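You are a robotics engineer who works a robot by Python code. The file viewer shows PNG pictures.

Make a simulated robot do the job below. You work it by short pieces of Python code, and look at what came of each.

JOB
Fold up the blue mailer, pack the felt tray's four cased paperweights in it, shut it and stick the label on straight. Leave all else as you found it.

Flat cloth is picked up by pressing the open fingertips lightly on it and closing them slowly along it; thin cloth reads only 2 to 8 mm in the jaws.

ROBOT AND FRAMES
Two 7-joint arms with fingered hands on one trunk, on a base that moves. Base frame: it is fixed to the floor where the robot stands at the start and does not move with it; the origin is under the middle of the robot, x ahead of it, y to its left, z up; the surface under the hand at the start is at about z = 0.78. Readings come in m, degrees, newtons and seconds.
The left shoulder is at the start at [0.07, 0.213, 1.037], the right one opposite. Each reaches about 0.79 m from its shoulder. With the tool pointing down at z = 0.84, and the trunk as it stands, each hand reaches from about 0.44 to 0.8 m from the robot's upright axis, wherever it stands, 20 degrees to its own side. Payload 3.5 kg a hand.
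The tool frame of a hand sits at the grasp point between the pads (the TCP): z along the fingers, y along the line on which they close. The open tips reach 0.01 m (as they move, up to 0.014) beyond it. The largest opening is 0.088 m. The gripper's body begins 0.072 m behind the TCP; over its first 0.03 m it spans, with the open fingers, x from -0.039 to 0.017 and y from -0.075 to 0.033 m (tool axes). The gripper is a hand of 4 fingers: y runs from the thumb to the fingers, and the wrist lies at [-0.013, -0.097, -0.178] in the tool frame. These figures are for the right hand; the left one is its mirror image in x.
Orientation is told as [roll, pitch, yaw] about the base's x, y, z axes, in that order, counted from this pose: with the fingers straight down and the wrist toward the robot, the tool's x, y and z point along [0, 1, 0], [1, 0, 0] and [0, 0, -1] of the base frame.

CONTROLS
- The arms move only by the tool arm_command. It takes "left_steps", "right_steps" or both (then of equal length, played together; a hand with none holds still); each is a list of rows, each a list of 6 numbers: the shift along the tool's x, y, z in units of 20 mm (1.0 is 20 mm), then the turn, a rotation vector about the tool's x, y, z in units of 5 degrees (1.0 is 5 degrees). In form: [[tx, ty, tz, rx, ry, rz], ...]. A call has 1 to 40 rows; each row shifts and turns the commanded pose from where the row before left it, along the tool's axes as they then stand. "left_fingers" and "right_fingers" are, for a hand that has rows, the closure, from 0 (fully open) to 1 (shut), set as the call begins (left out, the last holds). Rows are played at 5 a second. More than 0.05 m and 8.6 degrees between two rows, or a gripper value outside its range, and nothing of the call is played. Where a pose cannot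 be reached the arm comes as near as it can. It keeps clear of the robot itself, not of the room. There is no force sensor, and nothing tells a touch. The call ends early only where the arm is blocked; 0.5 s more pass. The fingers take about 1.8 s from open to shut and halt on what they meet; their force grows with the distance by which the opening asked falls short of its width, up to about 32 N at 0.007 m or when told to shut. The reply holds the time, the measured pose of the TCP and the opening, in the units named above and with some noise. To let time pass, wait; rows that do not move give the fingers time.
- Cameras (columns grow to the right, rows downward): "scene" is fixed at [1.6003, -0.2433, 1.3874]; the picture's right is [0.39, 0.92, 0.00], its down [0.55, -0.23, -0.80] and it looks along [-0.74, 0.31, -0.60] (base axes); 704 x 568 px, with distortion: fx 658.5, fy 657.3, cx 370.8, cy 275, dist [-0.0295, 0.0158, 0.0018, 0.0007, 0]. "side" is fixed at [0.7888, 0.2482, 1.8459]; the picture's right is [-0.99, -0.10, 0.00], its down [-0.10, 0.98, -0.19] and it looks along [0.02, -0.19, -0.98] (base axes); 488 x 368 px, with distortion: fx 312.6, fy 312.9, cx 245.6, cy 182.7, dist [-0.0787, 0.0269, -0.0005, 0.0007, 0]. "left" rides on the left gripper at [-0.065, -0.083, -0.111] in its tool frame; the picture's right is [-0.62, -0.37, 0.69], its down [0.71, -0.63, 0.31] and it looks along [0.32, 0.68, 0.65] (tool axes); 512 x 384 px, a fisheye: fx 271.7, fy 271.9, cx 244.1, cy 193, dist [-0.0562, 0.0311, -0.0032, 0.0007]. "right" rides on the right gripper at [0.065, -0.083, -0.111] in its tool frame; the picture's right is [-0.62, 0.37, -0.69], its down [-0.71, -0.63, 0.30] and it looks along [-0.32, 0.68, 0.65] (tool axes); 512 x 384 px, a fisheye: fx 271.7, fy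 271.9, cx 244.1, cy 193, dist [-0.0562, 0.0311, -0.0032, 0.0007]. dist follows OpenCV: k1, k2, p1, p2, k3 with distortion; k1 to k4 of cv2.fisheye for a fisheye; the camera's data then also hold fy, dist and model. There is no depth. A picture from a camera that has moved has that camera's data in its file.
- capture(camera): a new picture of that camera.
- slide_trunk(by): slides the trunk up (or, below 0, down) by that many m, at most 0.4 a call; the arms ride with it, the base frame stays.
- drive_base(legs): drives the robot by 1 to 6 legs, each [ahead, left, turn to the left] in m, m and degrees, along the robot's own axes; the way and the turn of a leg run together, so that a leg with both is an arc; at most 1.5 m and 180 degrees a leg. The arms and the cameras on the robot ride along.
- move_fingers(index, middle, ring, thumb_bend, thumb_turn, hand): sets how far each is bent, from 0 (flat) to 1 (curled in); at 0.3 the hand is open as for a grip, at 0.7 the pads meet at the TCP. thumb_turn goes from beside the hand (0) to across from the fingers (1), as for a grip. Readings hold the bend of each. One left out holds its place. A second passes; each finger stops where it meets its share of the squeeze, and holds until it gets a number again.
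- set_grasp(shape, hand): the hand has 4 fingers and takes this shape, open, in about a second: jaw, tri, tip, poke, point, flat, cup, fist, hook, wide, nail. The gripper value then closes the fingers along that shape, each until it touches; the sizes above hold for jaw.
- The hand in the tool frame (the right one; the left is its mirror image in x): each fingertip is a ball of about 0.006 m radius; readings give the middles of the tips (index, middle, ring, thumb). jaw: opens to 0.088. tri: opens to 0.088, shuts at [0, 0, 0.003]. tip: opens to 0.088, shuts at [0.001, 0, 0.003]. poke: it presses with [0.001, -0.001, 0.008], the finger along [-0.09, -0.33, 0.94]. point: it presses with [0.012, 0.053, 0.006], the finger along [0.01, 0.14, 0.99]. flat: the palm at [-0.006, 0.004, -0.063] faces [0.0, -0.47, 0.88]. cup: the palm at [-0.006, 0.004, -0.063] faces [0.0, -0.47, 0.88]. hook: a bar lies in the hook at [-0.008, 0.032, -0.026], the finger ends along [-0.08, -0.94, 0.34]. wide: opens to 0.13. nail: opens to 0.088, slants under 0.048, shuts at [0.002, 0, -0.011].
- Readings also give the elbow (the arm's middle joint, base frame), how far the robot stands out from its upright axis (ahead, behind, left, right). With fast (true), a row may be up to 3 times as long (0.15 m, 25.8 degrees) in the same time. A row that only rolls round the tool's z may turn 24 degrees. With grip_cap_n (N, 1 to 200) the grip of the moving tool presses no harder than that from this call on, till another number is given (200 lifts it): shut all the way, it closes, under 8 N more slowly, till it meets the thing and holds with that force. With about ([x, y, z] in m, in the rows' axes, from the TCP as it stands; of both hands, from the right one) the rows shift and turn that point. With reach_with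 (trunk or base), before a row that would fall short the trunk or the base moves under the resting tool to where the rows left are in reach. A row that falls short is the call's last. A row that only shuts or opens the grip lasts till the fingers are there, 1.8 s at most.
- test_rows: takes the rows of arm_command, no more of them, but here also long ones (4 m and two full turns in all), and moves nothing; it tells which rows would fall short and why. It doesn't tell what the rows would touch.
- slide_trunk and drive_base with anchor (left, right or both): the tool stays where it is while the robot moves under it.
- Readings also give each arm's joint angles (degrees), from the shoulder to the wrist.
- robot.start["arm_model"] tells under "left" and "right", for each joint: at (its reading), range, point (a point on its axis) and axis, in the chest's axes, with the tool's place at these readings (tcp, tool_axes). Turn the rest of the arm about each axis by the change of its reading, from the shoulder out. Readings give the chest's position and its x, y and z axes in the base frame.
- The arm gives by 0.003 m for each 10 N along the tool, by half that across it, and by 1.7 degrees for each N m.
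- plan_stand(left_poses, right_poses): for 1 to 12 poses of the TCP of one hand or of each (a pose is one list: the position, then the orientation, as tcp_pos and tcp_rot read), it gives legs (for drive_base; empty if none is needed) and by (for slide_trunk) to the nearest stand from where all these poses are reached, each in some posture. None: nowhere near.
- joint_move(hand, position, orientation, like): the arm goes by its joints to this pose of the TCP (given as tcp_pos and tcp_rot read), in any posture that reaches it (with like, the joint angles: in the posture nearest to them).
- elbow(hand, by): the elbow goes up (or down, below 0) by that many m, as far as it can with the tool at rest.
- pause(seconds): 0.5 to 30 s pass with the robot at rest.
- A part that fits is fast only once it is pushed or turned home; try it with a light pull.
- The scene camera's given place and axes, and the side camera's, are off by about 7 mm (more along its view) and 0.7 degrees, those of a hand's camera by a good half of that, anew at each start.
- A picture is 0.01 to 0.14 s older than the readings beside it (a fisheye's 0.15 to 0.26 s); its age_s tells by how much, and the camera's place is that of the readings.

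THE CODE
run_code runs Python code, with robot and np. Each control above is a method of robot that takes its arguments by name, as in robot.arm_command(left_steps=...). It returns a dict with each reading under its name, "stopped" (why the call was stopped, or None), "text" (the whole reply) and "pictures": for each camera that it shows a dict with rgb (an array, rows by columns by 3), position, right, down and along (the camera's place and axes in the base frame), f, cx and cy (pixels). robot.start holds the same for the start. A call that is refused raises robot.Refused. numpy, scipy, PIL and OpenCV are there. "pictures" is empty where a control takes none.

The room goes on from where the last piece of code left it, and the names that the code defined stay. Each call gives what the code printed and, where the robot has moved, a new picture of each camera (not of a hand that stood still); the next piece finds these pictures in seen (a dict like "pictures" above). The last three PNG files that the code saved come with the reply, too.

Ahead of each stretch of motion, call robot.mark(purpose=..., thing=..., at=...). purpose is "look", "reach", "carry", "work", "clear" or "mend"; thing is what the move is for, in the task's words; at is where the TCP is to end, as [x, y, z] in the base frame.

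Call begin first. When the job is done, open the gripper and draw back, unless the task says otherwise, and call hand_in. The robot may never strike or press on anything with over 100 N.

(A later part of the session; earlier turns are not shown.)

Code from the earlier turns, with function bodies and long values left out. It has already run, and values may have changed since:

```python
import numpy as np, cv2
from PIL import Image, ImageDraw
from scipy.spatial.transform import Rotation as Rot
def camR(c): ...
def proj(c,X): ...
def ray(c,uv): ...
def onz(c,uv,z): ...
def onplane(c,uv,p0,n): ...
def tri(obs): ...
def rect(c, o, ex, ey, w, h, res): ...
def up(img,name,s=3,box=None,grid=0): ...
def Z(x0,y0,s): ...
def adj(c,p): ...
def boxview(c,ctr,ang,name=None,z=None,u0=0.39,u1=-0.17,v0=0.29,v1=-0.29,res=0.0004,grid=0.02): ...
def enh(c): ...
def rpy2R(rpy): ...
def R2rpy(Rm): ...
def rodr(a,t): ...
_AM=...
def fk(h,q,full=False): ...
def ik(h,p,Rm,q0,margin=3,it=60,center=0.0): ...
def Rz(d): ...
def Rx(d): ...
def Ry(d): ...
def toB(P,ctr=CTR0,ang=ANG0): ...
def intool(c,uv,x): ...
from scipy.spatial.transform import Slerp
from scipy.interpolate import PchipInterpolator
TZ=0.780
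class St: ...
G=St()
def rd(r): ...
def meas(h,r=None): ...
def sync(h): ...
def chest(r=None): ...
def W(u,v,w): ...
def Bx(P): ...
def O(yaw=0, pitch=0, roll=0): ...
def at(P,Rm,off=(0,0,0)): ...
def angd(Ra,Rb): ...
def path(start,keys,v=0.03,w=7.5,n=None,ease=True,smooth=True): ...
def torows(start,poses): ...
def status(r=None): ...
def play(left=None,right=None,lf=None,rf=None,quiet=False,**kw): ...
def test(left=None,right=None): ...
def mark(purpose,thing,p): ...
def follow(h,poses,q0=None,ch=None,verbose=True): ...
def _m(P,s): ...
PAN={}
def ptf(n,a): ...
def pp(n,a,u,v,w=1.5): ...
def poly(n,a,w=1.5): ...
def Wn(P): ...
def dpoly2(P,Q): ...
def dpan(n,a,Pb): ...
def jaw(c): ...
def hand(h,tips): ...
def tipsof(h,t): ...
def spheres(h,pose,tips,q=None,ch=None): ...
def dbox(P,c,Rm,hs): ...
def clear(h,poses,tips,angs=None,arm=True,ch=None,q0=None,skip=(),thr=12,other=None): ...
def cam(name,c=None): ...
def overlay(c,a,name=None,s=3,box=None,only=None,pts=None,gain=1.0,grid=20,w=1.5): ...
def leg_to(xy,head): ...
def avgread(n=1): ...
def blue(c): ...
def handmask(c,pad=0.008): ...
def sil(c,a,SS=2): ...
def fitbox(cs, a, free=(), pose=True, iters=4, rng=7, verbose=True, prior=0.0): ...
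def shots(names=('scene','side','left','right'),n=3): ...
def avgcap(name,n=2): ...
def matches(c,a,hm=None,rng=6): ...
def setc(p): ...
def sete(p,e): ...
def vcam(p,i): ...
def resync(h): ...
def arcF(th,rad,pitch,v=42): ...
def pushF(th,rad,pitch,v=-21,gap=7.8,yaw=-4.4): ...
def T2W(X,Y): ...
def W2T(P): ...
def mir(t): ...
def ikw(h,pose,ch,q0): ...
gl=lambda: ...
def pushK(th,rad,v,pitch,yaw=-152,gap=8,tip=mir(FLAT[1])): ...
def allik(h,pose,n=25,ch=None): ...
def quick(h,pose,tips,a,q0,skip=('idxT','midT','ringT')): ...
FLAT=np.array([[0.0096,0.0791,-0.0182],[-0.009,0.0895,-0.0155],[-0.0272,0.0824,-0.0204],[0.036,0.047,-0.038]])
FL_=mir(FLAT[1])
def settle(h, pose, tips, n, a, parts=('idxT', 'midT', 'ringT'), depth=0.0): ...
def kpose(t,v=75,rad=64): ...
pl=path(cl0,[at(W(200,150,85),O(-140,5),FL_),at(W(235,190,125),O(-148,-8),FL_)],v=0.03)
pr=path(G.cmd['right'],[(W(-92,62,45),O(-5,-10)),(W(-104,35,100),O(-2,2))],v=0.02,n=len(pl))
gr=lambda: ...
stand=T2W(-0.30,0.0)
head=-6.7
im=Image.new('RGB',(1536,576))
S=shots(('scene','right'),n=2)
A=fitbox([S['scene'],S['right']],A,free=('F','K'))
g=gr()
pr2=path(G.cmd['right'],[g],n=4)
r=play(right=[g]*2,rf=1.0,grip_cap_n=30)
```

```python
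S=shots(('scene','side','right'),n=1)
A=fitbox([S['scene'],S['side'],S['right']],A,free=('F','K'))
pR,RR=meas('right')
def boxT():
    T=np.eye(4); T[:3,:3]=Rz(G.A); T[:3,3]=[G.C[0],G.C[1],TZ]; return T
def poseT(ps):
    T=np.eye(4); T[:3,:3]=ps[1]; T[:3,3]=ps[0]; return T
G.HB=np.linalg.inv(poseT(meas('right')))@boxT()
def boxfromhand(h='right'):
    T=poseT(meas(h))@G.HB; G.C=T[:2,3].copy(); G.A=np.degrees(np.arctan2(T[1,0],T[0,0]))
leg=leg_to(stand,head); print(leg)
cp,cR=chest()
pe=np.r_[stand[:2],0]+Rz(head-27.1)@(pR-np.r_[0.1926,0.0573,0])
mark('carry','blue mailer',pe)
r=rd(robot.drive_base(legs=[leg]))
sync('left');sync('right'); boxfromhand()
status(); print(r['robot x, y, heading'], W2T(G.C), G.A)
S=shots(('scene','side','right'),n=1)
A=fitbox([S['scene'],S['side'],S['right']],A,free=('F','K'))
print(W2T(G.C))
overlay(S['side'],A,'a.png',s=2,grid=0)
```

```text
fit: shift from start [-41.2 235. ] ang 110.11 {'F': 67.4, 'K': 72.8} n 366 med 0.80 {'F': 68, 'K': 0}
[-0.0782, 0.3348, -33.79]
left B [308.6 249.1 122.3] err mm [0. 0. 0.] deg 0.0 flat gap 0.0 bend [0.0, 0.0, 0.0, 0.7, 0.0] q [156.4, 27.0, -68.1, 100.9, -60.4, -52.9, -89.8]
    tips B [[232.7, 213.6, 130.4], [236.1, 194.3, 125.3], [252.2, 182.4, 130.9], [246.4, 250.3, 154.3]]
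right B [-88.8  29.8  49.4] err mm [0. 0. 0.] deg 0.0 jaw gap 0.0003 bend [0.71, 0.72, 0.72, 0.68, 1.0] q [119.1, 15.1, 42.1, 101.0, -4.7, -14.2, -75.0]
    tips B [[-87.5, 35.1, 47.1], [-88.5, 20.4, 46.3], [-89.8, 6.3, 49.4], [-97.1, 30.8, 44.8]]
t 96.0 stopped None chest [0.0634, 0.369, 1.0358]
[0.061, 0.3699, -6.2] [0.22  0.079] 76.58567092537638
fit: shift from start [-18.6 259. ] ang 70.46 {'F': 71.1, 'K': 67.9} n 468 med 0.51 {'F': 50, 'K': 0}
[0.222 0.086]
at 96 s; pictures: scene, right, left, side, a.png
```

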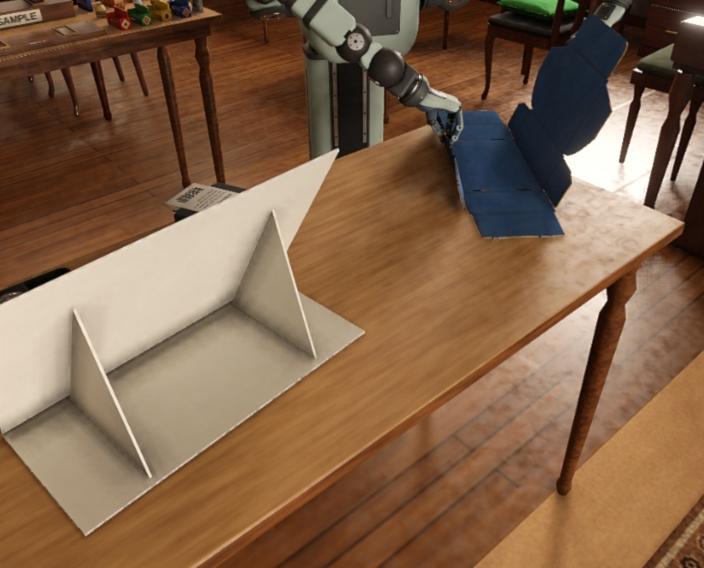

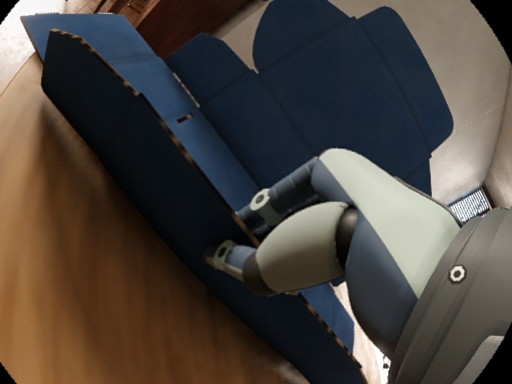

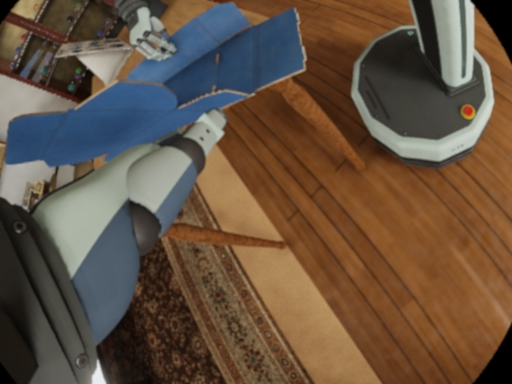

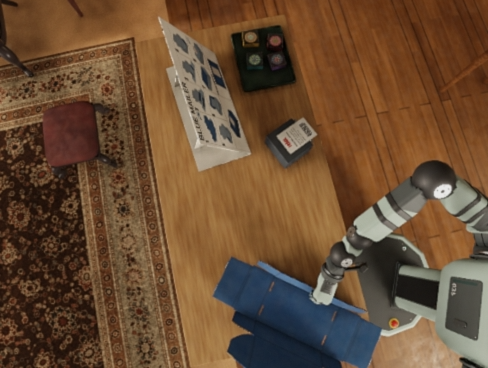

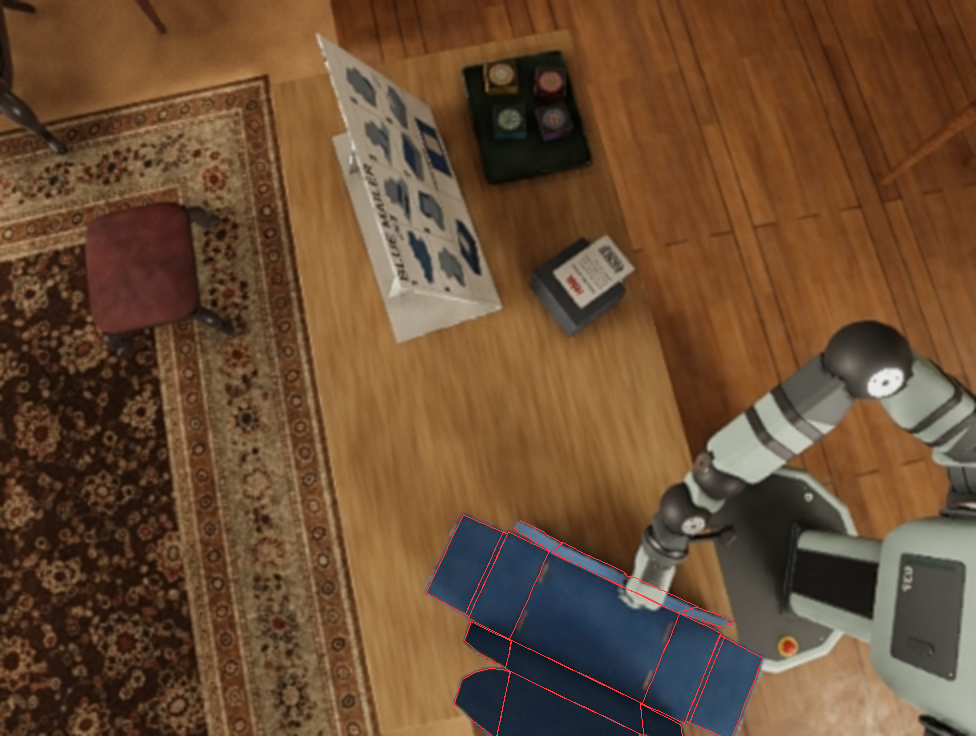

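```python
src=r'''
from scipy.optimize import minimize
# planar chain: x = outward from outer-wall hinge (mm), y = up
KC=np.array([154,146,146])/229*5.0   # N mm/deg
def chain(th):
    a=np.radians(np.cumsum(th)); P=[np.array([0,1.5])]
    for l,t in zip((75,7.5,72),a): P.append(P[-1]+l*np.array([np.cos(t),np.sin(t)]))
    return np.array(P),a
def hand2d(tip,phi,c,off=None):
    # tip: middle fingertip centre (x,y); phi pitch (deg, fingers swing inward); returns circles
    S,N=hand('right',jaw(c)); S=S*1000; t=jaw(c)[1]*1000; f=np.radians(phi)
    ey=np.array([-np.cos(f),np.sin(f)]); ez=np.array([-np.sin(f),-np.cos(f)])
    P=tip+np.outer(S[:,1]-t[1],ey)+np.outer(S[:,2]-t[2],ez); k=np.isin(N,['mid','midT','th','thT','thb','palm','wrist'])
    return P[k],S[k,3],N[k]
def cgeo(th,P,r):
    C,a=chain(th); out=[]
    best=np.full(len(P),1e9); seg=np.zeros(len(P),int); S_=np.zeros(len(P)); Nn=np.zeros((len(P),2))
    for i,l in enumerate((75,7.5,72)):
        e=np.array([np.cos(a[i]),np.sin(a[i])]); s=np.clip((P-C[i])@e,0,l); D=P-C[i]-s[:,None]*e; d=np.linalg.norm(D,axis=1)
        m=d<best; best[m]=d[m]; seg[m]=i; S_[m]=s[m]; Nn[m]=D[m]/d[m,None]
    return best-r-1.5,seg,S_,Nn
def simchain(traj,mu=0.8,th0=(0,0,0),mx0=None,kc=3.0):
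    th=np.array(th0,float); mx=np.array(mx0 if mx0 is not None else th0,float); Pp=hand2d(*traj[0])[0]; Fn=np.zeros(len(Pp)); out=[]
    for st in traj:
        P,r,N=hand2d(*st); rest=0.56*np.maximum(mx-13,0); my=np.maximum(mx,13); thp=th.copy()
        g0,seg,S_,Nn=cgeo(thp,Pp,r); C0,a0=chain(thp); near=np.where(g0<4)[0]
        def E(t):
            e=(0.5*KC*(np.minimum(t,my)-rest)**2+KC*((my-rest)*np.maximum(t-my,0)+0.22*np.maximum(t-my,0)**2)).sum()*np.pi/180
            g=cgeo(t,P,r)[0]; e+=0.5*kc*(np.minimum(g,0)**2).sum()+5*min(t[0],0)**2
            C,a=chain(t)
            for j in near:
                if Fn[j]<=0: continue
                i=seg[j]; d=(C[i]+S_[j]*np.array([np.cos(a[i]),np.sin(a[i])]))-(C0[i]+S_[j]*np.array([np.cos(a0[i]),np.sin(a0[i])]))
                tg=np.array([-Nn[j,1],Nn[j,0]]); sl=(P[j]-Pp[j]-d)@tg; e+=mu*Fn[j]*np.sqrt(sl*sl+0.002)
            return e
        for it in range(2):
            th=minimize(E,th,method='BFGS',options=dict(maxiter=25,gtol=2e-3)).x
            g,sg,ss,_=cgeo(th,P,r); Fn=0.5*Fn+0.5*kc*np.maximum(-g,0)
        mx=np.maximum(mx,th); Pp=P
        out.append((th.copy(),[(N[j],int(sg[j]),round(ss[j]),round(-kc*g[j],1)) for j in np.where(g<0)[0]]))
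    return out
def drawchain(traj,out,idx,name,s=1.6,cols=5):
    Wd,H=int(230*s),int(230*s); im=Image.new('RGB',(Wd*cols,H*(-(-len(idx)//cols))),'white'); d=ImageDraw.Draw(im)
    for k,i in enumerate(idx):
        ox,oy=(k%cols)*Wd,(k//cols)*H; x0=-90 if traj[i][0][0]<60 else -20
        f=lambda p:(ox+(p[0]-x0)*s,oy+H-(p[1]+40)*s)
        d.line([f((x0,0)),f((x0+228,0))],fill='brown'); C,_=chain(out[i][0]); d.line([f(p) for p in C],fill='blue',width=int(3*s))
        P,r,N=hand2d(*traj[i])
        for p,rr in zip(P,r):
            if p[0]-x0<230 and -40<p[1]<190: x,y=f(p); d.ellipse([x-rr*s,y-rr*s,x+rr*s,y+rr*s],outline='green')
        d.text((ox+4,oy+4),'%d %s'%(i,np.round(out[i][0])),fill='black'); d.rectangle([ox,oy,ox+Wd,oy+H],outline='gray')
    im.save(name)
def interpk(K,step=2.0):
    K=np.array(K,float); d=np.r_[0,np.cumsum(np.maximum(np.maximum(np.linalg.norm(np.diff(K[:,:2],axis=0),axis=1),np.abs(np.diff(K[:,2]))*1.2),np.abs(np.diff(K[:,3]))*80))]
    X=PchipInterpolator(d,K)(np.linspace(0,d[-1],int(d[-1]/step)+2)); return [(x[:2],x[2],x[3]) for x in X]
'''
open('lib7.py','w').write(src); exec(src)
# natural (frictionless) path of a contact at s
def mlaw_inv(m): return m if m<13 else 13+(m-13)/0.44
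def natural(g,s):
    mg=g if g<13 else 13+0.44*(g-13); F=mg*KC[2]/s
    b=mlaw_inv(F*(s+7.5*np.cos(np.radians(g)))/KC[1]); a=mlaw_inv(F*(s+7.5*np.cos(np.radians(g))+75*np.cos(np.radians(g+b)))/KC[0]); return np.array([a,b,g]),F
for g in [0,3,6,9,12,15,20,25,30,35]:
    th,F=natural(g,52); C,a=chain(th); tip=C[2]+52*np.array([np.cos(a[2]),np.sin(a[2])])+7.5*np.array([np.sin(a[2]),-np.cos(a[2])])
    print(np.round(th),round(F,2),np.round(tip))
A=fitbox([S['scene'],S['side'],S['right']],A,free=('F','K','T','U'))
```

```text
[0. 0. 0.] 0.0 [134.  -6.]
[7. 3. 3.] 0.18 [134.  18.]
[16.  7.  6.] 0.37 [128.  45.]
[32. 10.  9.] 0.55 [108.  82.]
[46. 15. 12.] 0.74 [ 78. 110.]
[53. 19. 15.] 0.85 [ 57. 120.]
[58. 25. 20.] 0.99 [ 36. 125.]
[60. 30. 25.] 1.12 [ 21. 124.]
[59. 36. 30.] 1.26 [ 14. 120.]
[55. 41. 35.] 1.39 [ 14. 115.]
fit: shift from start [-18.7 259.1] ang 70.45 {'F': 71.1, 'K': 66.5, 'T': 2.7, 'U': -3.1} n 479 med 0.52 {'F': 51, 'K': 0, 'T': 4, 'U': 60}
at 96 s; pictures: none, as the robot has not moved
```

```python
def tipfrom(thumb,phi,c):
    j=jaw(c)*1000; d=j[1]-j[3]; f=np.radians(phi)
    return np.array(thumb)+d[1]*np.array([-np.cos(f),np.sin(f)])+d[2]*np.array([-np.sin(f),-np.cos(f)])
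c0=0.25
KR_=[(134,-14,60,c0),(132,18,60,c0),(124,45,60,c0),(104,80,60,c0),(75,106,60,c0),(45,119,60,c0),(15,123,60,c0)]
for th,ph,c in [((30,56),58,c0),((15,60),48,c0),((9,60),35,c0),((8.5,58),20,c0),((8.5,52),8,c0+0.05),((8.5,46),3,0.5),((8.5,42),0,0.7),((8,40),0,0.88)]:
    KR_.append((*tipfrom(th,ph,c),ph,c))
print(np.round(KR_,2))
traj=interpk(KR_,3.0); print(len(traj))
import time; t0=time.time()
out=simchain(traj,0.8); print(time.time()-t0)
idx=np.linspace(0,len(traj)-1,20).astype(int)
for i in idx: print(i,np.round(out[i][0]),[(str(a),b,c,float(d)) for a,b,c,d in out[i][1]])
drawchain(traj,out,idx,'a.png',s=1.25)
```

```text
[[134.   -14.    60.     0.25]
 [132.    18.    60.     0.25]
 [124.    45.    60.     0.25]
 [104.    80.    60.     0.25]
 [ 75.   106.    60.     0.25]
 [ 45.   119.    60.     0.25]
 [ 15.   123.    60.     0.25]
 [-12.74 121.56  58.     0.25]
 [-38.47 117.15  48.     0.25]
 [-55.96 103.65  35.     0.25]
 [-65.54  83.35  20.     0.25]
 [-64.88  60.9    8.     0.3 ]
 [-47.97  47.96   3.     0.5 ]
 [-30.6   41.4    0.     0.7 ]
 [-15.44  39.76   0.     0.88]]
128
3.82869291305542
0 [2. 1. 1.] [('mid', 2, 72, 0.1)]
6 [6. 3. 3.] [('mid', 2, 72, 0.1)]
13 [11.  6.  5.] [('mid', 2, 72, 0.2)]
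20 [17.  7.  7.] [('mid', 2, 72, 0.3)]
26 [25.  8.  6.] [('midT', 2, 48, 0.4)]
33 [33.  9.  8.] [('midT', 2, 48, 0.5)]
40 [41. 10.  9.] [('midT', 2, 47, 0.6)]
46 [48. 12. 10.] [('midT', 2, 46, 0.7)]
53 [56. 13. 11.] [('midT', 2, 45, 0.8)]
60 [63. 18. 13.] [('midT', 2, 44, 0.9)]
66 [71. 20. 14.] [('midT', 2, 43, 1.0)]
73 [79. 22. 16.] [('midT', 2, 41, 1.1)]
80 [89. 22. 15.] [('midT', 2, 41, 1.1)]
86 [95. 25. 18.] [('midT', 2, 44, 1.1)]
93 [101.  32.  24.] [('midT', 2, 43, 1.4)]
100 [105.  42.  32.] [('midT', 2, 40, 1.7)]
106 [106.  55.  42.] [('midT', 2, 38, 2.3)]
113 [96. 70. 55.] [('midT', 2, 48, 2.1)]
120 [87. 72. 77.] [('midT', 2, 49, 2.6), ('th', 0, 50, 1.7), ('thT', 0, 42, 3.8)]
127 [86. 78. 95.] [('midT', 2, 40, 3.7), ('th', 0, 47, 1.2), ('thT', 0, 39, 6.1)]
at 96 s; pictures: a.png
```

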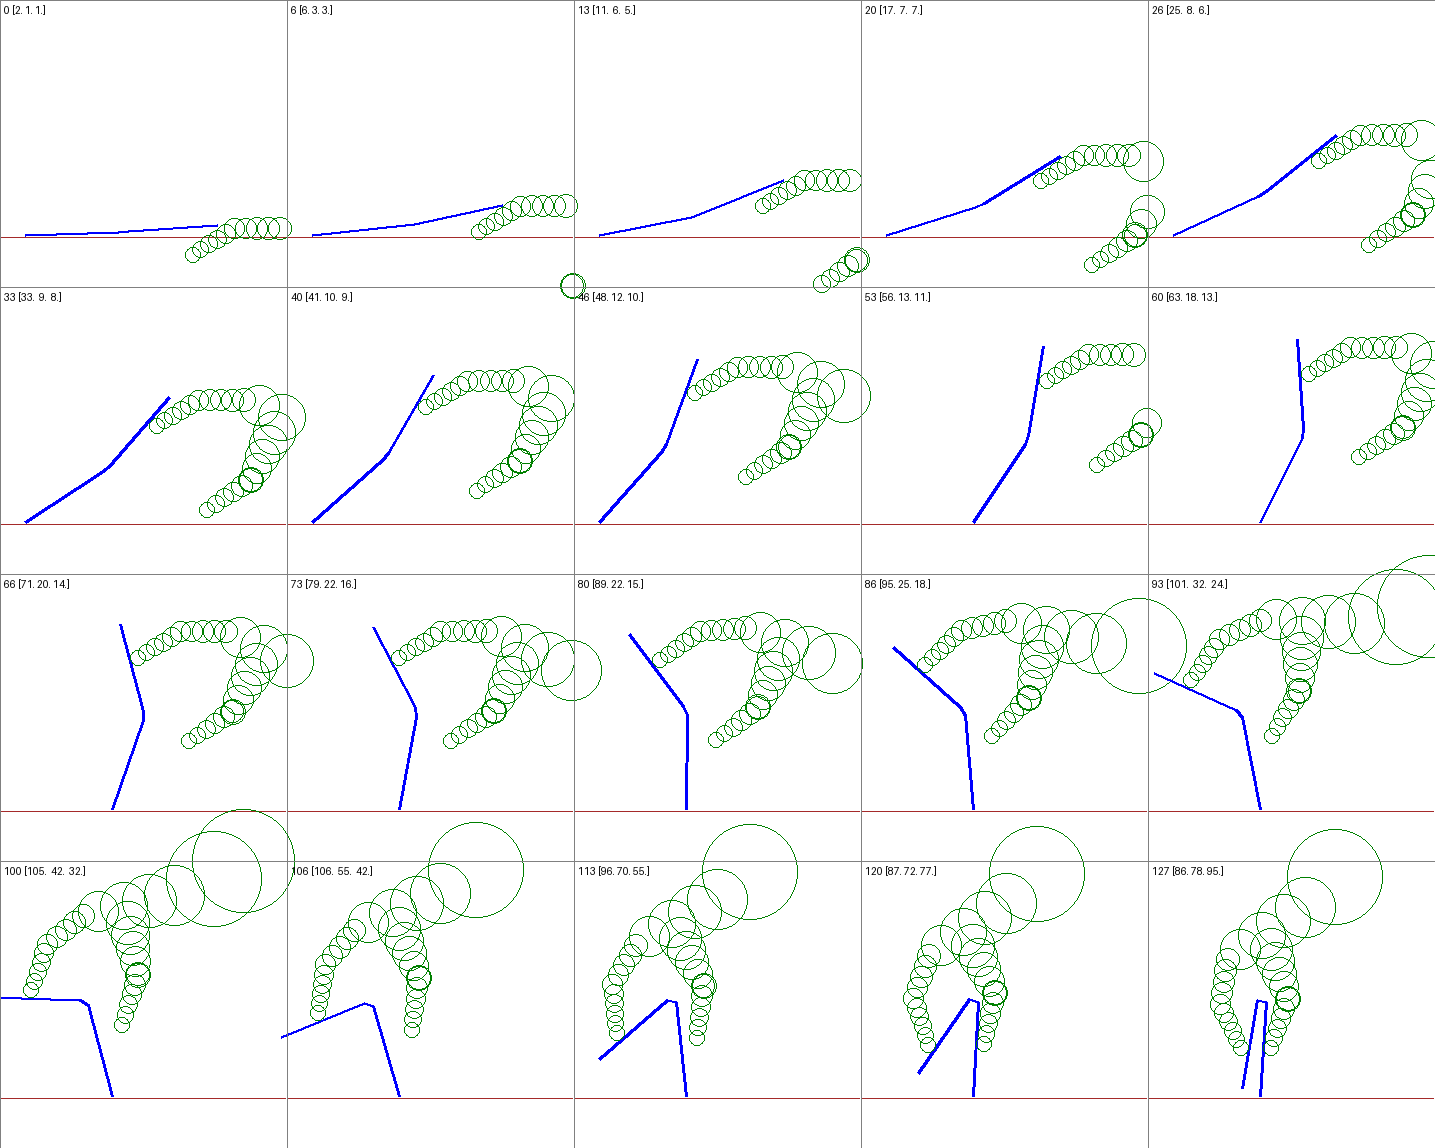

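```python
src=open('lib7.py').read().replace("+5*min(t[0],0)**2","+5*min(t[0],0)**2+1.0*max(t[0]-91,0)**2+0.012*max(t[0]-60,0)**2*0.5")
open('lib7.py','w').write(src); exec(src)
c0=0.25
KR_=[(134,-22,58,c0),(132,14,58,c0),(124,45,58,c0),(105,80,58,c0),(76,108,58,c0),(45,122,58,c0),(15,125,57,c0)]
for th,ph,c in [((32,58),54,c0),((19,61),45,c0),((12,61),33,c0),((10,58),20,c0),((9.5,53),8,c0+0.05),((9,48),3,0.5),((8.5,44),0,0.7),((7.5,42),0,0.89)]:
    KR_.append((*tipfrom(th,ph,c),ph,c))
traj=interpk(KR_,3.0); idx=np.linspace(0,len(traj)-1,20).astype(int)
for mu in (0.2,0.5,1.2):
    out=simchain(traj,mu); print('mu',mu)
    for i in idx[3:]: print('  ',i,np.round(out[i][0]),[(str(a),b,c,float(d)) for a,b,c,d in out[i][1]])
    if mu==0.2: drawchain(traj,out,idx,'a.png',s=1.25)
```

```text
mu 0.2
   20 [15.  7.  7.] [('mid', 2, 72, 0.3)]
   26 [20.  8.  8.] [('mid', 2, 72, 0.2), ('mid', 2, 64, 0.1), ('mid', 2, 56, 0.1), ('midT', 2, 49, 0.0)]
   33 [29.  9.  8.] [('midT', 2, 48, 0.5)]
   40 [37. 11.  9.] [('midT', 2, 49, 0.6)]
   47 [45. 12. 11.] [('midT', 2, 49, 0.7)]
   53 [52. 15. 12.] [('midT', 2, 49, 0.8)]
   60 [58. 19. 14.] [('midT', 2, 49, 0.9)]
   67 [64. 23. 18.] [('midT', 2, 48, 1.0)]
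   74 [67. 31. 25.] [('midT', 2, 51, 1.2)]
   80 [65. 40. 34.] [('midT', 2, 60, 1.2), ('thT', 0, 66, 0.0)]
   87 [77. 39. 34.] [('midT', 2, 58, 1.2), ('thT', 0, 62, 0.5)]
   94 [84. 42. 36.] [('midT', 2, 58, 1.3), ('thT', 0, 61, 0.8)]
   101 [88. 49. 43.] [('midT', 2, 61, 1.4), ('thT', 0, 58, 1.1)]
   107 [86. 58. 52.] [('midT', 2, 64, 1.5), ('th', 0, 71, 0.1), ('th', 0, 63, 0.4), ('thT', 0, 54, 0.8)]
   114 [88. 64. 61.] [('midT', 2, 58, 1.9), ('th', 0, 65, 0.5), ('th', 0, 57, 1.0), ('thT', 0, 49, 1.5)]
   121 [87. 75. 73.] [('midT', 2, 47, 2.7), ('th', 0, 52, 1.4), ('thT', 0, 44, 3.5)]
   128 [87. 85. 89.] [('midT', 2, 37, 3.9), ('th', 0, 49, 1.3), ('thT', 0, 41, 6.6)]
mu 0.5
   20 [15.  7.  7.] [('mid', 2, 71, 0.3)]
   26 [21.  8.  7.] [('mid', 2, 72, 0.2), ('mid', 2, 64, 0.1), ('mid', 2, 56, 0.0)]
   33 [30.  9.  7.] [('midT', 2, 48, 0.5)]
   40 [38. 10.  9.] [('midT', 2, 49, 0.6)]
   47 [46. 12. 10.] [('midT', 2, 49, 0.7)]
   53 [53. 13. 11.] [('midT', 2, 49, 0.7)]
   60 [60. 17. 13.] [('midT', 2, 48, 0.8)]
   67 [66. 21. 16.] [('midT', 2, 46, 1.0)]
   74 [74. 25. 19.] [('midT', 2, 45, 1.1)]
   80 [80. 29. 22.] [('midT', 2, 45, 1.2)]
   87 [79. 38. 31.] [('midT', 2, 55, 1.2)]
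   94 [85. 43. 35.] [('midT', 2, 58, 1.3), ('thT', 0, 61, 0.3)]
   101 [88. 50. 42.] [('midT', 2, 60, 1.4), ('thT', 0, 58, 0.6)]
   107 [86. 59. 51.] [('midT', 2, 64, 1.5), ('th', 0, 63, 0.2), ('thT', 0, 54, 0.6)]
   114 [88. 63. 62.] [('midT', 2, 58, 1.9), ('th', 0, 74, 0.2), ('th', 0, 65, 0.7), ('th', 0, 57, 1.1), ('thT', 0, 49, 1.6)]
   121 [87. 72. 75.] [('midT', 2, 47, 2.6), ('th', 0, 52, 1.8), ('thT', 0, 44, 3.9)]
   128 [87. 82. 93.] [('midT', 2, 38, 3.9), ('th', 0, 49, 1.5), ('thT', 0, 41, 6.8)]
mu 1.2
   20 [15.  7.  6.] [('mid', 2, 71, 0.3)]
   26 [21.  8.  7.] [('mid', 2, 72, 0.3), ('mid', 2, 64, 0.0)]
   33 [30.  8.  7.] [('midT', 2, 48, 0.5)]
   40 [38.  9.  8.] [('midT', 2, 48, 0.5)]
   47 [47. 11.  9.] [('midT', 2, 49, 0.6)]
   53 [54. 12. 10.] [('midT', 2, 48, 0.7)]
   60 [61. 14. 12.] [('midT', 2, 47, 0.8)]
   67 [68. 20. 14.] [('midT', 2, 46, 1.0)]
   74 [75. 23. 17.] [('midT', 2, 44, 1.1)]
   80 [82. 27. 19.] [('midT', 2, 43, 1.2)]
   87 [91. 28. 20.] [('midT', 2, 43, 1.2)]
   94 [91. 39. 29.] [('midT', 2, 50, 1.4)]
   101 [91. 50. 38.] [('midT', 2, 55, 1.5)]
   107 [91. 60. 46.] [('midT', 2, 56, 1.7)]
   114 [88. 66. 59.] [('midT', 2, 57, 1.9), ('th', 0, 65, 0.2), ('th', 0, 57, 0.8), ('thT', 0, 49, 1.3)]
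   121 [87. 67. 80.] [('midT', 2, 48, 2.7), ('th', 0, 61, 0.5), ('th', 0, 52, 2.4), ('thT', 0, 44, 4.4)]
   128 [ 87.  73. 101.] [('midT', 2, 39, 3.9), ('th', 0, 49, 1.9), ('thT', 0, 41, 7.1)]
at 96 s; pictures: a.png
```

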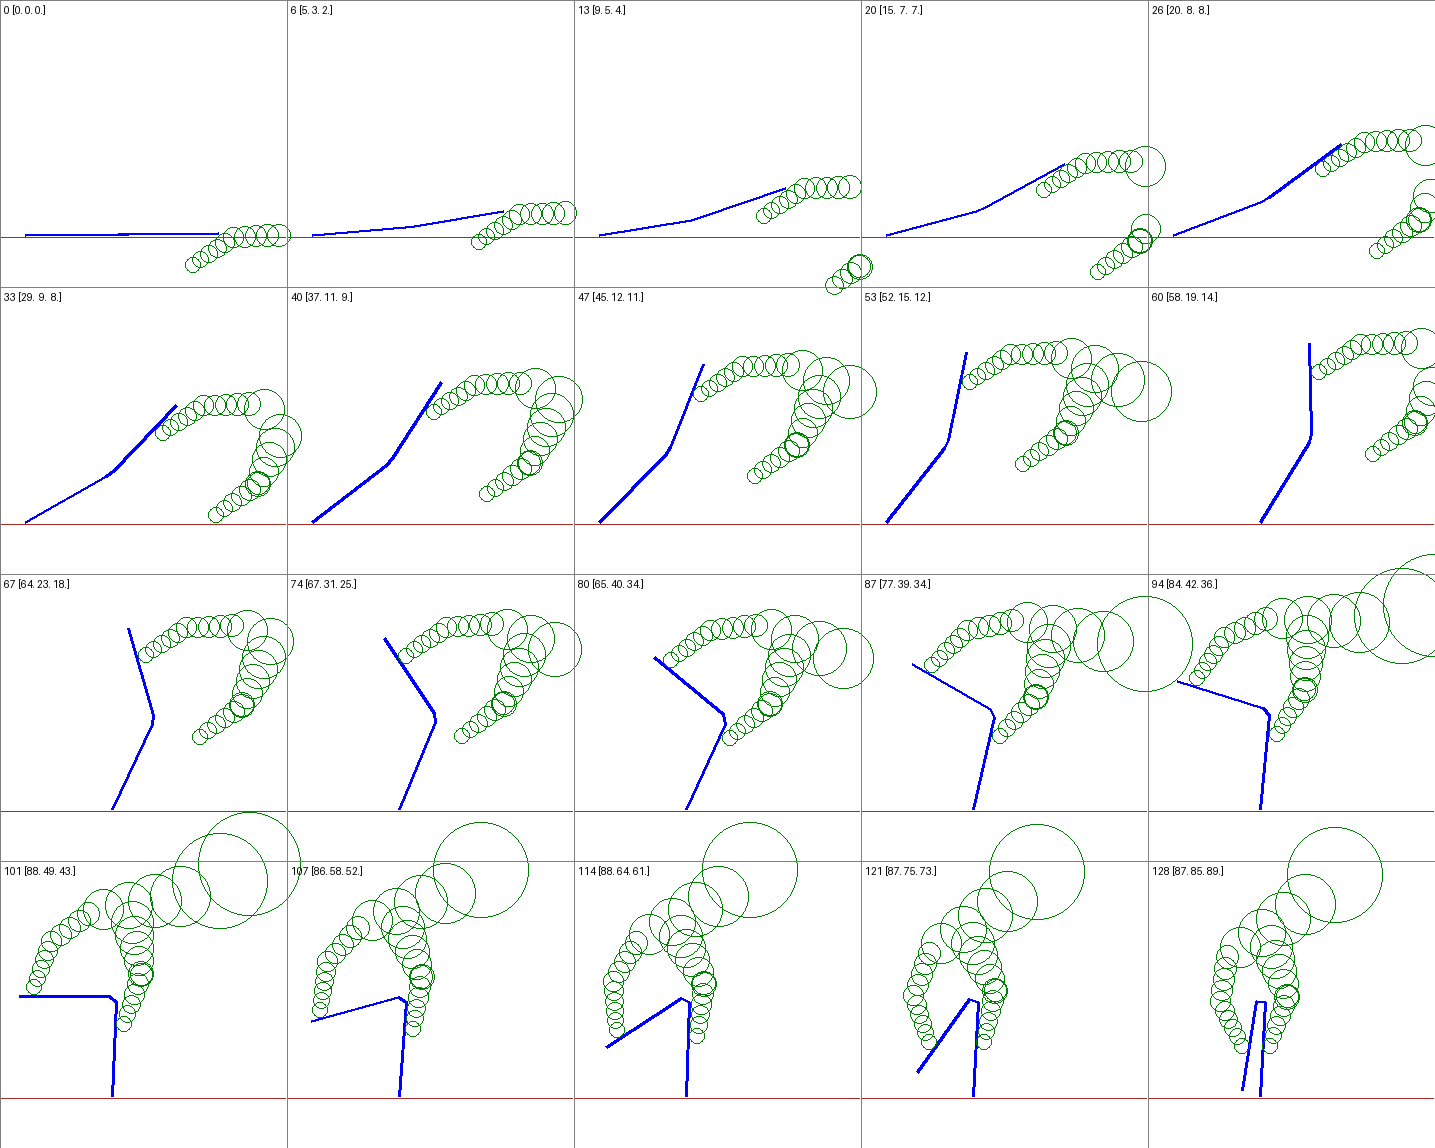

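```python
src=r'''
def tipsF(h): return FLAT.copy() if h=='right' else mir(FLAT)
def tipsJ(h,c): return jaw(c) if h=='right' else mir(jaw(c))
def PB(tipB,Rm,off): return at(W(*tipB),Rm,off)
def sphB(h,pose,tips):
    P,r,N=spheres(h,pose,tips); return Bx(P),r*1000,N
def earpose(h,n,a,Rm,tips,d=55,hh=25,soft=4.):
    s=1 if n[1]=='L' else -1; su=-1 if n[0]=='F' else 1
    Re,te=ptf(n,a); tgt=pp(n,a,su*(77+hh),s*(114.5+d),-6); nrm=Re[:,2]   # push along nrm
    T=(Bx(tips[:3]@Rm.T+W(0,0,0))); wgt=np.exp((T@nrm)/soft); wgt/=wgt.sum(); off=wgt@tips[:3]
    pose=PB(tgt,Rm,off); nw=Rz(G.A)@nrm/1000; pose=(pose[0]-nw*40,Rm)
    for it in range(30):
        P,r,N=sphB(h,pose,tips); g=dpan(n,a,P)-r; j=g.argmin()
        if g[j]<0.05: break
        pose=(pose[0]+nw*g[j],Rm)
    q=(P[j]-te)@Re; return pose,(str(N[j]),int(abs(q[1])-114.5),int(abs(q[0])-77))
def earsim(h,poses,tips,a,ears):
    a=dict(a); mx={n:(a.get(n,0)/0.56+13 if a.get(n,0)>5 else 13) for n in ears}; r0={n:a.get(n,0) for n in ears}; out=[]
    for ps in poses:
        P,r,N=sphB(h,ps,tips); info={}
        for n in ears:
            rest=max(r0[n],0.56*(mx[n]-13)) if mx[n]>13 else r0[n]; e=a.get(n,0); gap=lambda e:(dpan(n,{**a,n:e},P)-r)
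            if gap(e).min()<0:
                k=0
                while gap(e).min()<0 and k<200: e+=0.5; k+=1
            else:
                while e-0.5>=rest and gap(e-0.5).min()>=0: e-=0.5
            a[n]=e; mx[n]=max(mx[n],e); g=gap(e); j=g.argmin()
            if g[j]<1:
                Re,te=ptf(n,a); q=(P[j]-te)@Re; info[n]=(str(N[j]),int(abs(q[1])-114.5),int(abs(q[0])-77))
        out.append((dict(a),info))
    return out
def dense(start,poses,k=4):
    out=[]; p=start
    for q in poses:
        sl=Slerp([0,1],Rot.from_matrix(np.array([p[1],q[1]])))
        for t in np.arange(1,k+1)/k: out.append((p[0]*(1-t)+q[0]*t,sl(t).as_matrix()))
        p=q
    return out
def tipB(pose,off): return Bx(pose[0]+pose[1]@off)
def view3(items,a,name,s=1.3,lim=((-200,260),(-330,330),(-60,320))):
    # items: list of (hand,pose,tips); top view and view from the front
    Wd=int((lim[1][1]-lim[1][0])*s); H1=int((lim[0][1]-lim[0][0])*s); H2=int((lim[2][1]-lim[2][0])*s); W2=int((lim[0][1]-lim[0][0])*s)
    im=Image.new('RGB',(Wd+W2,H1+H2),'white'); d=ImageDraw.Draw(im)
    fs=[lambda p:((lim[1][1]-p[1])*s,(lim[0][1]-p[0])*s),lambda p:((lim[1][1]-p[1])*s,H1+(lim[2][1]-p[2])*s),lambda p:(Wd+(p[0]-lim[0][0])*s,H1+(lim[2][1]-p[2])*s)]
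    for k,f in enumerate(fs):
        if k==0: d.line([f(Bx(T2W(*x))) for x in [(0,1.1),(0,0),(0.59,0)]],fill='brown')
        for n in PAN: Q=poly(n,a); d.line([f(p) for p in np.vstack([Q,Q[:1]])],fill='blue')
        for i,(h,ps,tp) in enumerate(items):
            P,r,N=sphB(h,ps,tp)
            for p,rr in zip(P,r): x,y=f(p); d.ellipse([x-rr*s,y-rr*s,x+rr*s,y+rr*s],outline=['green','red','orange','purple','black'][i%5])
    if name: im.save(name)
    return im
'''
open('lib8.py','w').write(src); exec(src)
G.now=(G.C.copy(),G.A)
def setbox(X,Y,Aa): G.C=T2W(X,Y)[:2].copy(); G.A=Aa
setbox(0.115,0.20,-10)
a={'F':90,'K':67,'FL':-6,'FR':-6,'KL':-2}
TL_=tipsF('left')
for pit in (-15,-28):
  print('pitch',pit)
  for e in [-6,20,45,70,90,110,130,150]:
    b={**a,'FL':e}; ps,c=earpose('left','FL',b,O(-90,pit),TL_,56,45); P,r,N=sphB('left',ps,TL_)
    oth=min(((dpan(n,b,P)-r).min(),n) for n in PAN if n!='FL'); k=np.isin(N,['th','thT','thb','palm'])
    print(e,np.round(tipB(ps,FL_)),c,'other %.0f %s'%oth,'thumb %.0f'%(dpan('FL',b,P)-r)[k].min())
  for e in [-2,20,45,70,90,110,130,150]:
    b={**a,'FL':76,'KL':e}; ps,c=earpose('left','KL',b,O(-90,pit),TL_,56,25); P,r,N=sphB('left',ps,TL_)
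    oth=min(((dpan(n,b,P)-r).min(),n) for n in PAN if n!='KL'); k=np.isin(N,['th','thT','thb','palm'])
    print(e,np.round(tipB(ps,FL_)),c,'other %.0f %s'%oth,'thumb %.0f'%(dpan('KL',b,P)-r)[k].min())
```

```text
pitch -15
-6 [-110.  164.   40.] ('ring', 65, 58) other 40 SL thumb 55
20 [-83. 164.  40.] ('ringT', 56, 45) other 32 SL thumb 58
45 [-60. 155.  41.] ('ringT', 57, 45) other 32 SL thumb 63
70 [-37. 138.  43.] ('ringT', 64, 47) other 32 F thumb 50
90 [-23. 122.  45.] ('midT', 53, 43) other 32 F thumb 35
110 [-16. 100.  44.] ('midT', 62, 42) other 19 F thumb 18
130 [-14.  78.  42.] ('idxT', 51, 46) other 10 F thumb 3
150 [-16.  66.  41.] ('thT', 19, 72) other 8 F thumb 0
-2 [128. 160.   9.] ('idx', 76, 55) other 28 SL thumb 8
20 [ 99. 163.  22.] ('idx', 75, 49) other 18 SL thumb 15
45 [ 72. 152.  33.] ('idxT', 59, 24) other 24 SL thumb 22
70 [ 47. 138.  42.] ('midT', 49, 25) other 31 FL thumb 38
90 [ 33. 122.  45.] ('midT', 57, 22) other 14 FL thumb 50
110 [ 28. 100.  43.] ('midT', 62, 18) other 5 FL thumb 59
130 [28. 81. 38.] ('ringT', 52, 28) other 6 FL thumb 56
150 [38. 65. 32.] ('ringT', 54, 26) other 16 FL thumb 49
pitch -28
-6 [-110.  165.   39.] ('ring', 62, 60) other 40 SL thumb 56
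20 [-83. 166.  39.] ('ringT', 56, 45) other 30 SL thumb 57
45 [-60. 156.  39.] ('ringT', 57, 45) other 30 SL thumb 59
70 [-39. 139.  41.] ('ringT', 62, 47) other 30 F thumb 44
90 [-24. 122.  44.] ('midT', 53, 42) other 29 F thumb 29
110 [-15. 100.  43.] ('midT', 63, 41) other 15 F thumb 13
130 [-14.  79.  41.] ('idxT', 52, 46) other 12 F thumb 2
150 [-18.  66.  40.] ('thT', 25, 77) other 7 F thumb 0
-2 [149. 161.  -1.] ('thT', 73, 44) other 26 TL thumb 0
20 [104. 166.  18.] ('idx', 73, 58) other 18 SL thumb 10
45 [ 74. 155.  30.] ('idx', 74, 51) other 21 SL thumb 18
70 [ 48. 138.  40.] ('midT', 47, 24) other 31 FL thumb 32
90 [ 32. 122.  44.] ('midT', 57, 21) other 12 FL thumb 47
110 [ 26. 101.  42.] ('ringT', 49, 31) other 8 FL thumb 52
130 [27. 82. 37.] ('ringT', 53, 27) other 15 FL thumb 51
150 [38. 66. 31.] ('ringT', 55, 26) other 22 B thumb 48
at 96 s; pictures: none, as the robot has not moved
```

```python
TR0=tipsJ('right',0.1); JM=TR0[1]
a={'F':90,'K':90,'FL':105,'KL':105,'FR':-6,'KR':0}
for yaw,pit in ((90,10),(70,10)):
  print(yaw,pit)
  for e in [-6,20,45,70,90,110,130,150,160]:
    b={**a,'FR':e}; ps,c=earpose('right','FR',b,O(yaw,pit),TR0,55,45); P,r,N=sphB('right',ps,TR0)
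    oth=min(((dpan(n,b,P)-r).min(),n) for n in PAN if n!='FR'); k=np.isin(N,['th','thT','thb','palm'])
    print(e,np.round(tipB(ps,JM)),c,'other %.0f %s'%oth,'thumb %.0f'%(dpan('FR',b,P)-r)[k].min())
  for e in [-2,20,45,70,90,110,130,150,160]:
    b={**a,'FR':78,'KR':e}; ps,c=earpose('right','KR',b,O(yaw,pit),TR0,55,45); P,r,N=sphB('right',ps,TR0)
    oth=min(((dpan(n,b,P)-r).min(),n) for n in PAN if n!='KR'); k=np.isin(N,['th','thT','thb','palm'])
    print(e,np.round(tipB(ps,JM)),c,'other %.0f %s'%oth,'thumb %.0f'%(dpan('KR',b,P)-r)[k].min())
TL_=np.array(G.last['left_fingertips']); FLm=TL_[1]
def q4pose(a,pit=20,back=22,d=60,both=False):
    Rm=O(-90,pit); fd=np.array([0,0.794,0.607]); hh=56+(72-d)*0.52
    tgt=pp('KL',a,77+hh,114.5+d); off=TL_[2]-fd*(back-8)/1000
    ps=PB(tgt+[0,0,30],Rm,off)
    if both: ps=(ps[0]-Rz(G.A)@np.array([tipB(ps,(TL_[0]+TL_[2])/2)[0],0,0])/1000,Rm)
    for it in range(30):
        P,r,N=sphB('left',ps,TL_); g=dpan('KL',a,P)-r
        if g.min()<0.05: break
        ps=(ps[0]-[0,0,g.min()/1000],Rm)
    return ps,str(N[g.argmin()]),(dpan('FL',a,P)-r).min(),str(N[(dpan('FL',a,P)-r).argmin()])
for K_,e in [(65,74),(72,74),(80,74),(85,74),(90,74),(90,90),(90,106)]:
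    b={**a,'K':K_,'KL':e,'FL':e}; ps,n1,g2,n2=q4pose(b,both=K_==90); print(K_,e,np.round(tipB(ps,FLm),1),n1,round(g2,1),n2)
view3([('left',ps,TL_)],b,'a.png')
```

```text
90 10
-6 [-106. -168.   44.] ('ring', 60, 59) other 40 SR thumb 48
20 [ -79. -168.   44.] ('ringT', 55, 45) other 26 IR thumb 51
45 [ -57. -159.   44.] ('ringT', 55, 45) other 21 IR thumb 54
70 [ -37. -141.   44.] ('ringT', 59, 45) other 21 IR thumb 56
90 [ -23. -122.   45.] ('midT', 54, 43) other 22 IR thumb 54
110 [ -14. -104.   46.] ('idxT', 49, 45) other 23 PR thumb 52
130 [-17. -85.  46.] ('idxT', 53, 45) other 23 SR thumb 46
150 [-29. -70.  46.] ('idxT', 54, 45) other 22 F thumb 38
160 [-37. -65.  46.] ('idx', 47, 67) other 15 F thumb 34
-2 [ 103. -168.   46.] ('idx', 59, 59) other 29 TR thumb 49
20 [  80. -168.   46.] ('idx', 59, 59) other 23 IR thumb 52
45 [  57. -158.   46.] ('idxT', 56, 45) other 21 TR thumb 55
70 [  37. -141.   46.] ('idxT', 60, 45) other 19 TR thumb 57
90 [  21. -122.   45.] ('midT', 55, 43) other 5 FR thumb 54
110 [  13. -104.   44.] ('ringT', 50, 45) other 11 FR thumb 51
130 [ 17. -85.  44.] ('ringT', 53, 45) other 21 SR thumb 45
150 [ 29. -70.  44.] ('ringT', 54, 45) other 12 TR thumb 36
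160 [ 37. -65.  44.] ('ringT', 54, 45) other 3 TR thumb 32
70 10
-6 [-103. -163.   44.] ('ring', 60, 59) other 40 SR thumb 50
20 [ -78. -164.   44.] ('ringT', 55, 45) other 35 SR thumb 54
45 [ -54. -156.   44.] ('ringT', 58, 45) other 29 IR thumb 56
70 [ -28. -140.   45.] ('midT', 54, 43) other 22 IR thumb 54
90 [ -14. -126.   46.] ('idxT', 49, 45) other 23 IR thumb 52
110 [ -11. -107.   46.] ('idxT', 53, 45) other 23 SR thumb 46
130 [-17. -89.  46.] ('idxT', 54, 45) other 23 SR thumb 38
150 [-28. -75.  46.] ('idx', 47, 67) other 20 F thumb 27
160 [-35. -70.  46.] ('idx', 48, 67) other 14 F thumb 21
-2 [ 105. -173.   46.] ('idx', 60, 67) other 23 IR thumb 47
20 [  81. -173.   46.] ('idx', 59, 59) other 23 IR thumb 49
45 [  57. -163.   46.] ('idx', 59, 59) other 23 IR thumb 52
70 [  40. -145.   46.] ('idxT', 56, 45) other 23 IR thumb 56
90 [  30. -126.   46.] ('idxT', 60, 45) other 12 FR thumb 57
110 [  22. -103.   45.] ('midT', 55, 43) other 21 FR thumb 54
130 [ 21. -83.  44.] ('ringT', 50, 45) other 21 SR thumb 51
150 [ 31. -66.  44.] ('ringT', 53, 45) other 9 FR thumb 45
160 [ 38. -61.  44.] ('ringT', 54, 45) other 4 FR thumb 41
65 74 [ 32.4 108.5  84.5] ring 30.5 idx
72 74 [ 22.8 108.5  81. ] ring 22.6 idx
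80 74 [ 12.4 108.5  75.7] ring 13.0 idx
85 74 [  6.4 108.5  71.8] ring 6.8 idx
90 74 [ -0.2 108.5  66.8] ring -0.1 idx
90 90 [-0.2 92.  67.3] ring -0.8 idx
90 106 [-0.2 75.4 66.5] ring -0.7 idx
at 96 s; pictures: a.png
```

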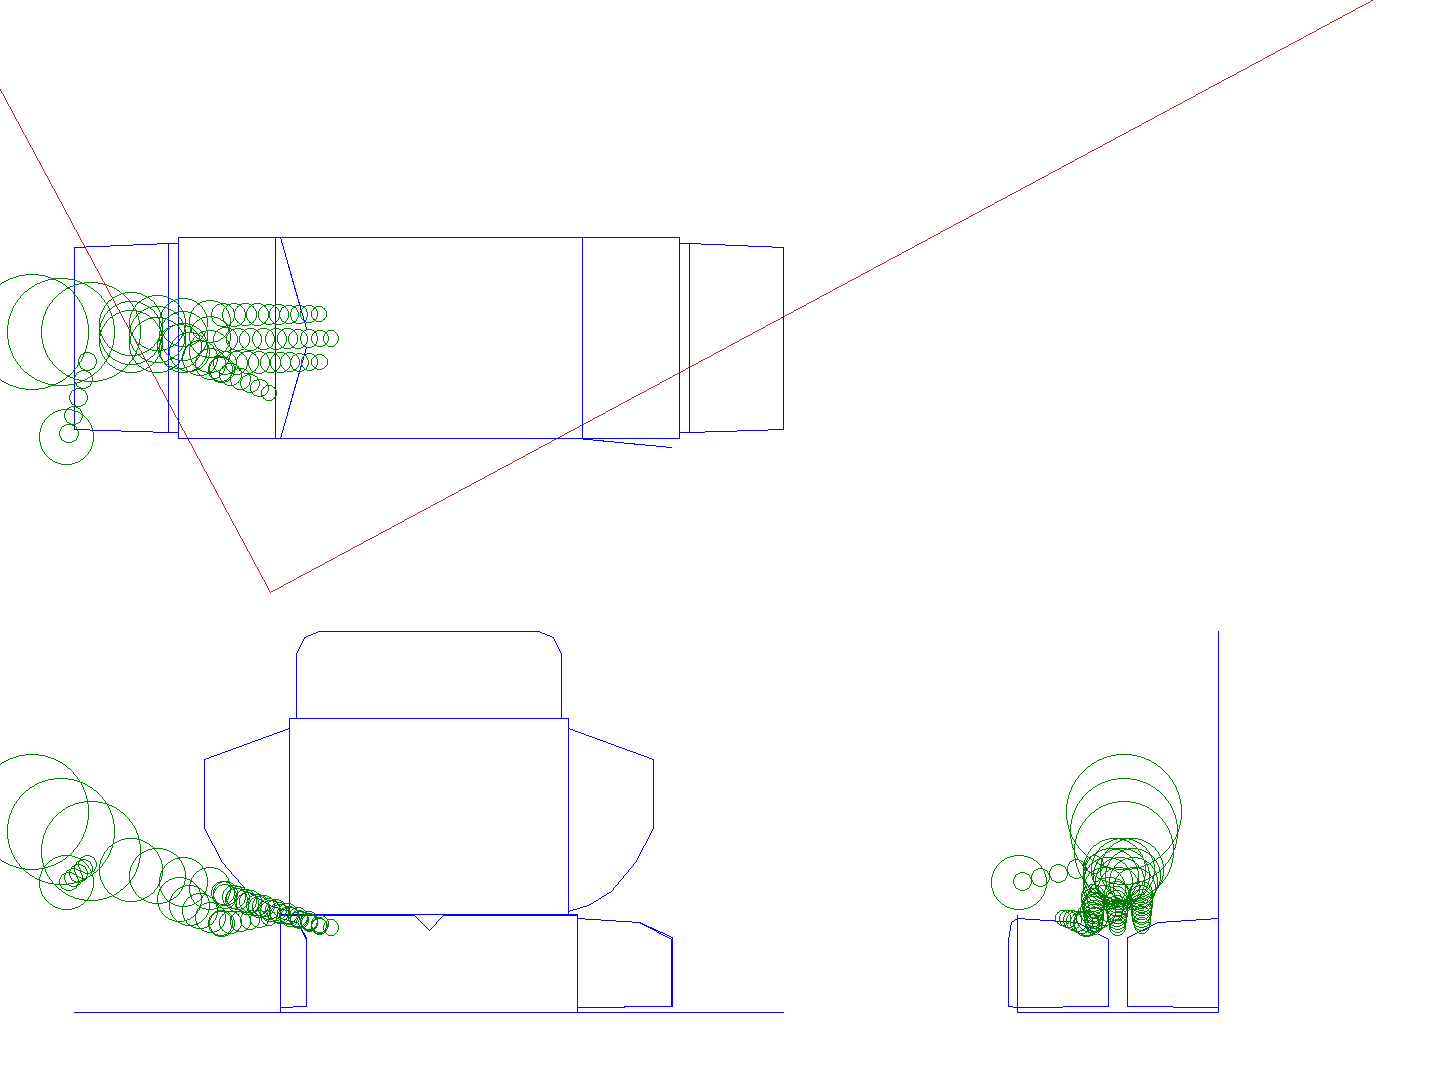

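```python
def keysLE():
    K=[((-135,190,70),-22),((-118,165,52),-22),((-83,163,53),-24),((-60,153,54),-26),((-39,137,55),-28),((-25,120,56),-28),((-18,100,57),-28),((-18,80,57),-28),((-28,66,57),-28),
       ((-13,86,54),-26),((-5,115,50),-22),((15,165,42),-16),((70,203,32),-12),((118,202,27),-10),((136,175,25),-10),
       ((100,163,27),-12),((72,152,33),-14),((47,138,40),-16),((33,122,44),-18),((29,100,43),-20),((29,81,38),-22),((40,64,32),-24),
       ((26,86,46),-20),((20,108,72),-5),((27,110,100),15)]
    return [PB(p,O(-90,pt),FLm) for p,pt in K]
def keysQ4(): return [PB(p,O(-90,20),FLm) for p in [(32,108,85),(12,108,75),(0,108,65),(0,76,60)]]
def keysRE():
    K=[((-125,-175,70),70),((-106,-166,46),70),((-78,-164,44),70),((-54,-156,44),72),((-30,-140,45),76),((-17,-124,46),80),((-12,-105,46),82),((-17,-86,46),84),((-33,-68,46),86),
       ((-10,-95,46),82),((5,-150,46),76),((60,-205,46),72),((112,-200,46),72),((112,-175,46),72),((81,-173,46),72),((57,-163,46),72),((40,-145,46),72),((30,-126,46),72),((22,-103,45),74),((21,-83,44),76),((33,-64,44),78),((15,-95,55),76),((10,-125,100),76)]
    return [PB(p,O(y,10),JM) for p,y in K]
def keysRoll(h,uc=(-45,-30),yaw=90):
    s=-1 if h=='right' else 1; out=[]; n=len(KR_)
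    K=[(175,-25,58,KR_[0][3])]+list(KR_)
    for i,(x,y,ph,c) in enumerate(K):
        u=np.interp(i,[3,9],uc); tp=tipsJ(h,c)[1]
        out.append(PB((u+9,s*(118+x),y),O(-s*yaw,ph),tp))
    return out
def pinchF(F=90,dz=0,pit=2): 
    return (W(*(pp('F',{'F':F},-127,29)+[0,0,dz])),O(6,pit))
def score(h,keys,q0,ch=None):
    cp,cR=ch or chest(); q=np.array(q0); mm=[];ee=[];Q=[]
    ps=path(keys[0],keys[1:],v=0.045,w=8,ease=False)
    for p,Rm in [keys[0]]*2+ps:
        q,ep,er=ik(h,cR.T@(p-cp),cR.T@Rm,q,center=3,it=20); Q.append(q); ee.append(max(ep*1000,er))
    Q=np.array(Q)[1:]; m=np.minimum(Q-_AM[h]['rng'][:,0],_AM[h]['rng'][:,1]-Q).min(0)
    return 'm%2.0f(j%d)e%.0f'%(m.min(),m.argmin()+1,max(ee[1:])),q
qL=G.last['left_joint angles']; qR=G.last['right_joint angles']
print(_AM['right']['rng'].tolist())
for X,Y,Aa in [(0.135,0.20,-6.7),(0.115,0.20,-10),(0.115,0.22,-10),(0.11,0.22,-3),(0.10,0.22,3),(0.125,0.2,-15)]:
    setbox(X,Y,Aa); s1,q=score('right',[(pinchF()[0]+[0.05,0.02,0],Rz(30)@pinchF()[1]),pinchF()],qR); s2,q=score('right',[pinchF()]+keysRE(),q); s3,q=score('right',keysRE()[-1:]+keysRoll('right'),q)
    s4,q=score('left',keysLE()+keysQ4(),qL); s5,q=score('left',keysQ4()[-1:]+keysRoll('left',(-25,-20)),q)
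    print(X,Y,Aa,'pinch',s1,'RE',s2,'rollR',s3,'LE',s4,'rollL',s5,'ovh R',np.round(W2T(W(-15,-246,0))[0]*1000),'L',np.round(W2T(W(5,246,0))[1]*1000))
G.C,G.A=G.now[0].copy(),G.now[1]
```

```text
[[-66.0, 170.0], [-23.0, 147.0], [-147.0, 147.0], [2.0, 144.0], [-84.0, 84.0], [-115.0, 115.0], [-172.0, 172.0]]
0.135 0.2 -6.7 pinch m16(j2)e0 RE m 3(j3)e44 rollR m14(j6)e0 LE m 9(j2)e0 rollL m 3(j6)e0 ovh R 17.0 L -21.0
0.115 0.2 -10 pinch m13(j2)e0 RE m 3(j3)e54 rollR m19(j6)e0 LE m 9(j2)e0 rollL m 5(j6)e4 ovh R -15.0 L -14.0
0.115 0.22 -10 pinch m17(j2)e0 RE m 3(j1)e46 rollR m15(j6)e0 LE m 8(j2)e0 rollL m 3(j6)e0 ovh R -15.0 L 6.0
0.11 0.22 -3 pinch m12(j4)e0 RE m 4(j4)e50 rollR m 6(j6)e7 LE m 4(j4)e0 rollL m21(j6)e0 ovh R 7.0 L -7.0
0.1 0.22 3 pinch m 7(j4)e0 RE m 3(j5)e33 rollR m 6(j6)e16 LE m 4(j2)e41 rollL m20(j5)e0 ovh R 21.0 L -16.0
0.125 0.2 -15 pinch m11(j2)e0 RE m 3(j5)e69 rollR m24(j4)e0 LE m10(j4)e0 rollL m 4(j6)e17 ovh R -23.0 L -3.0
at 96 s; pictures: none, as the robot has not moved
```

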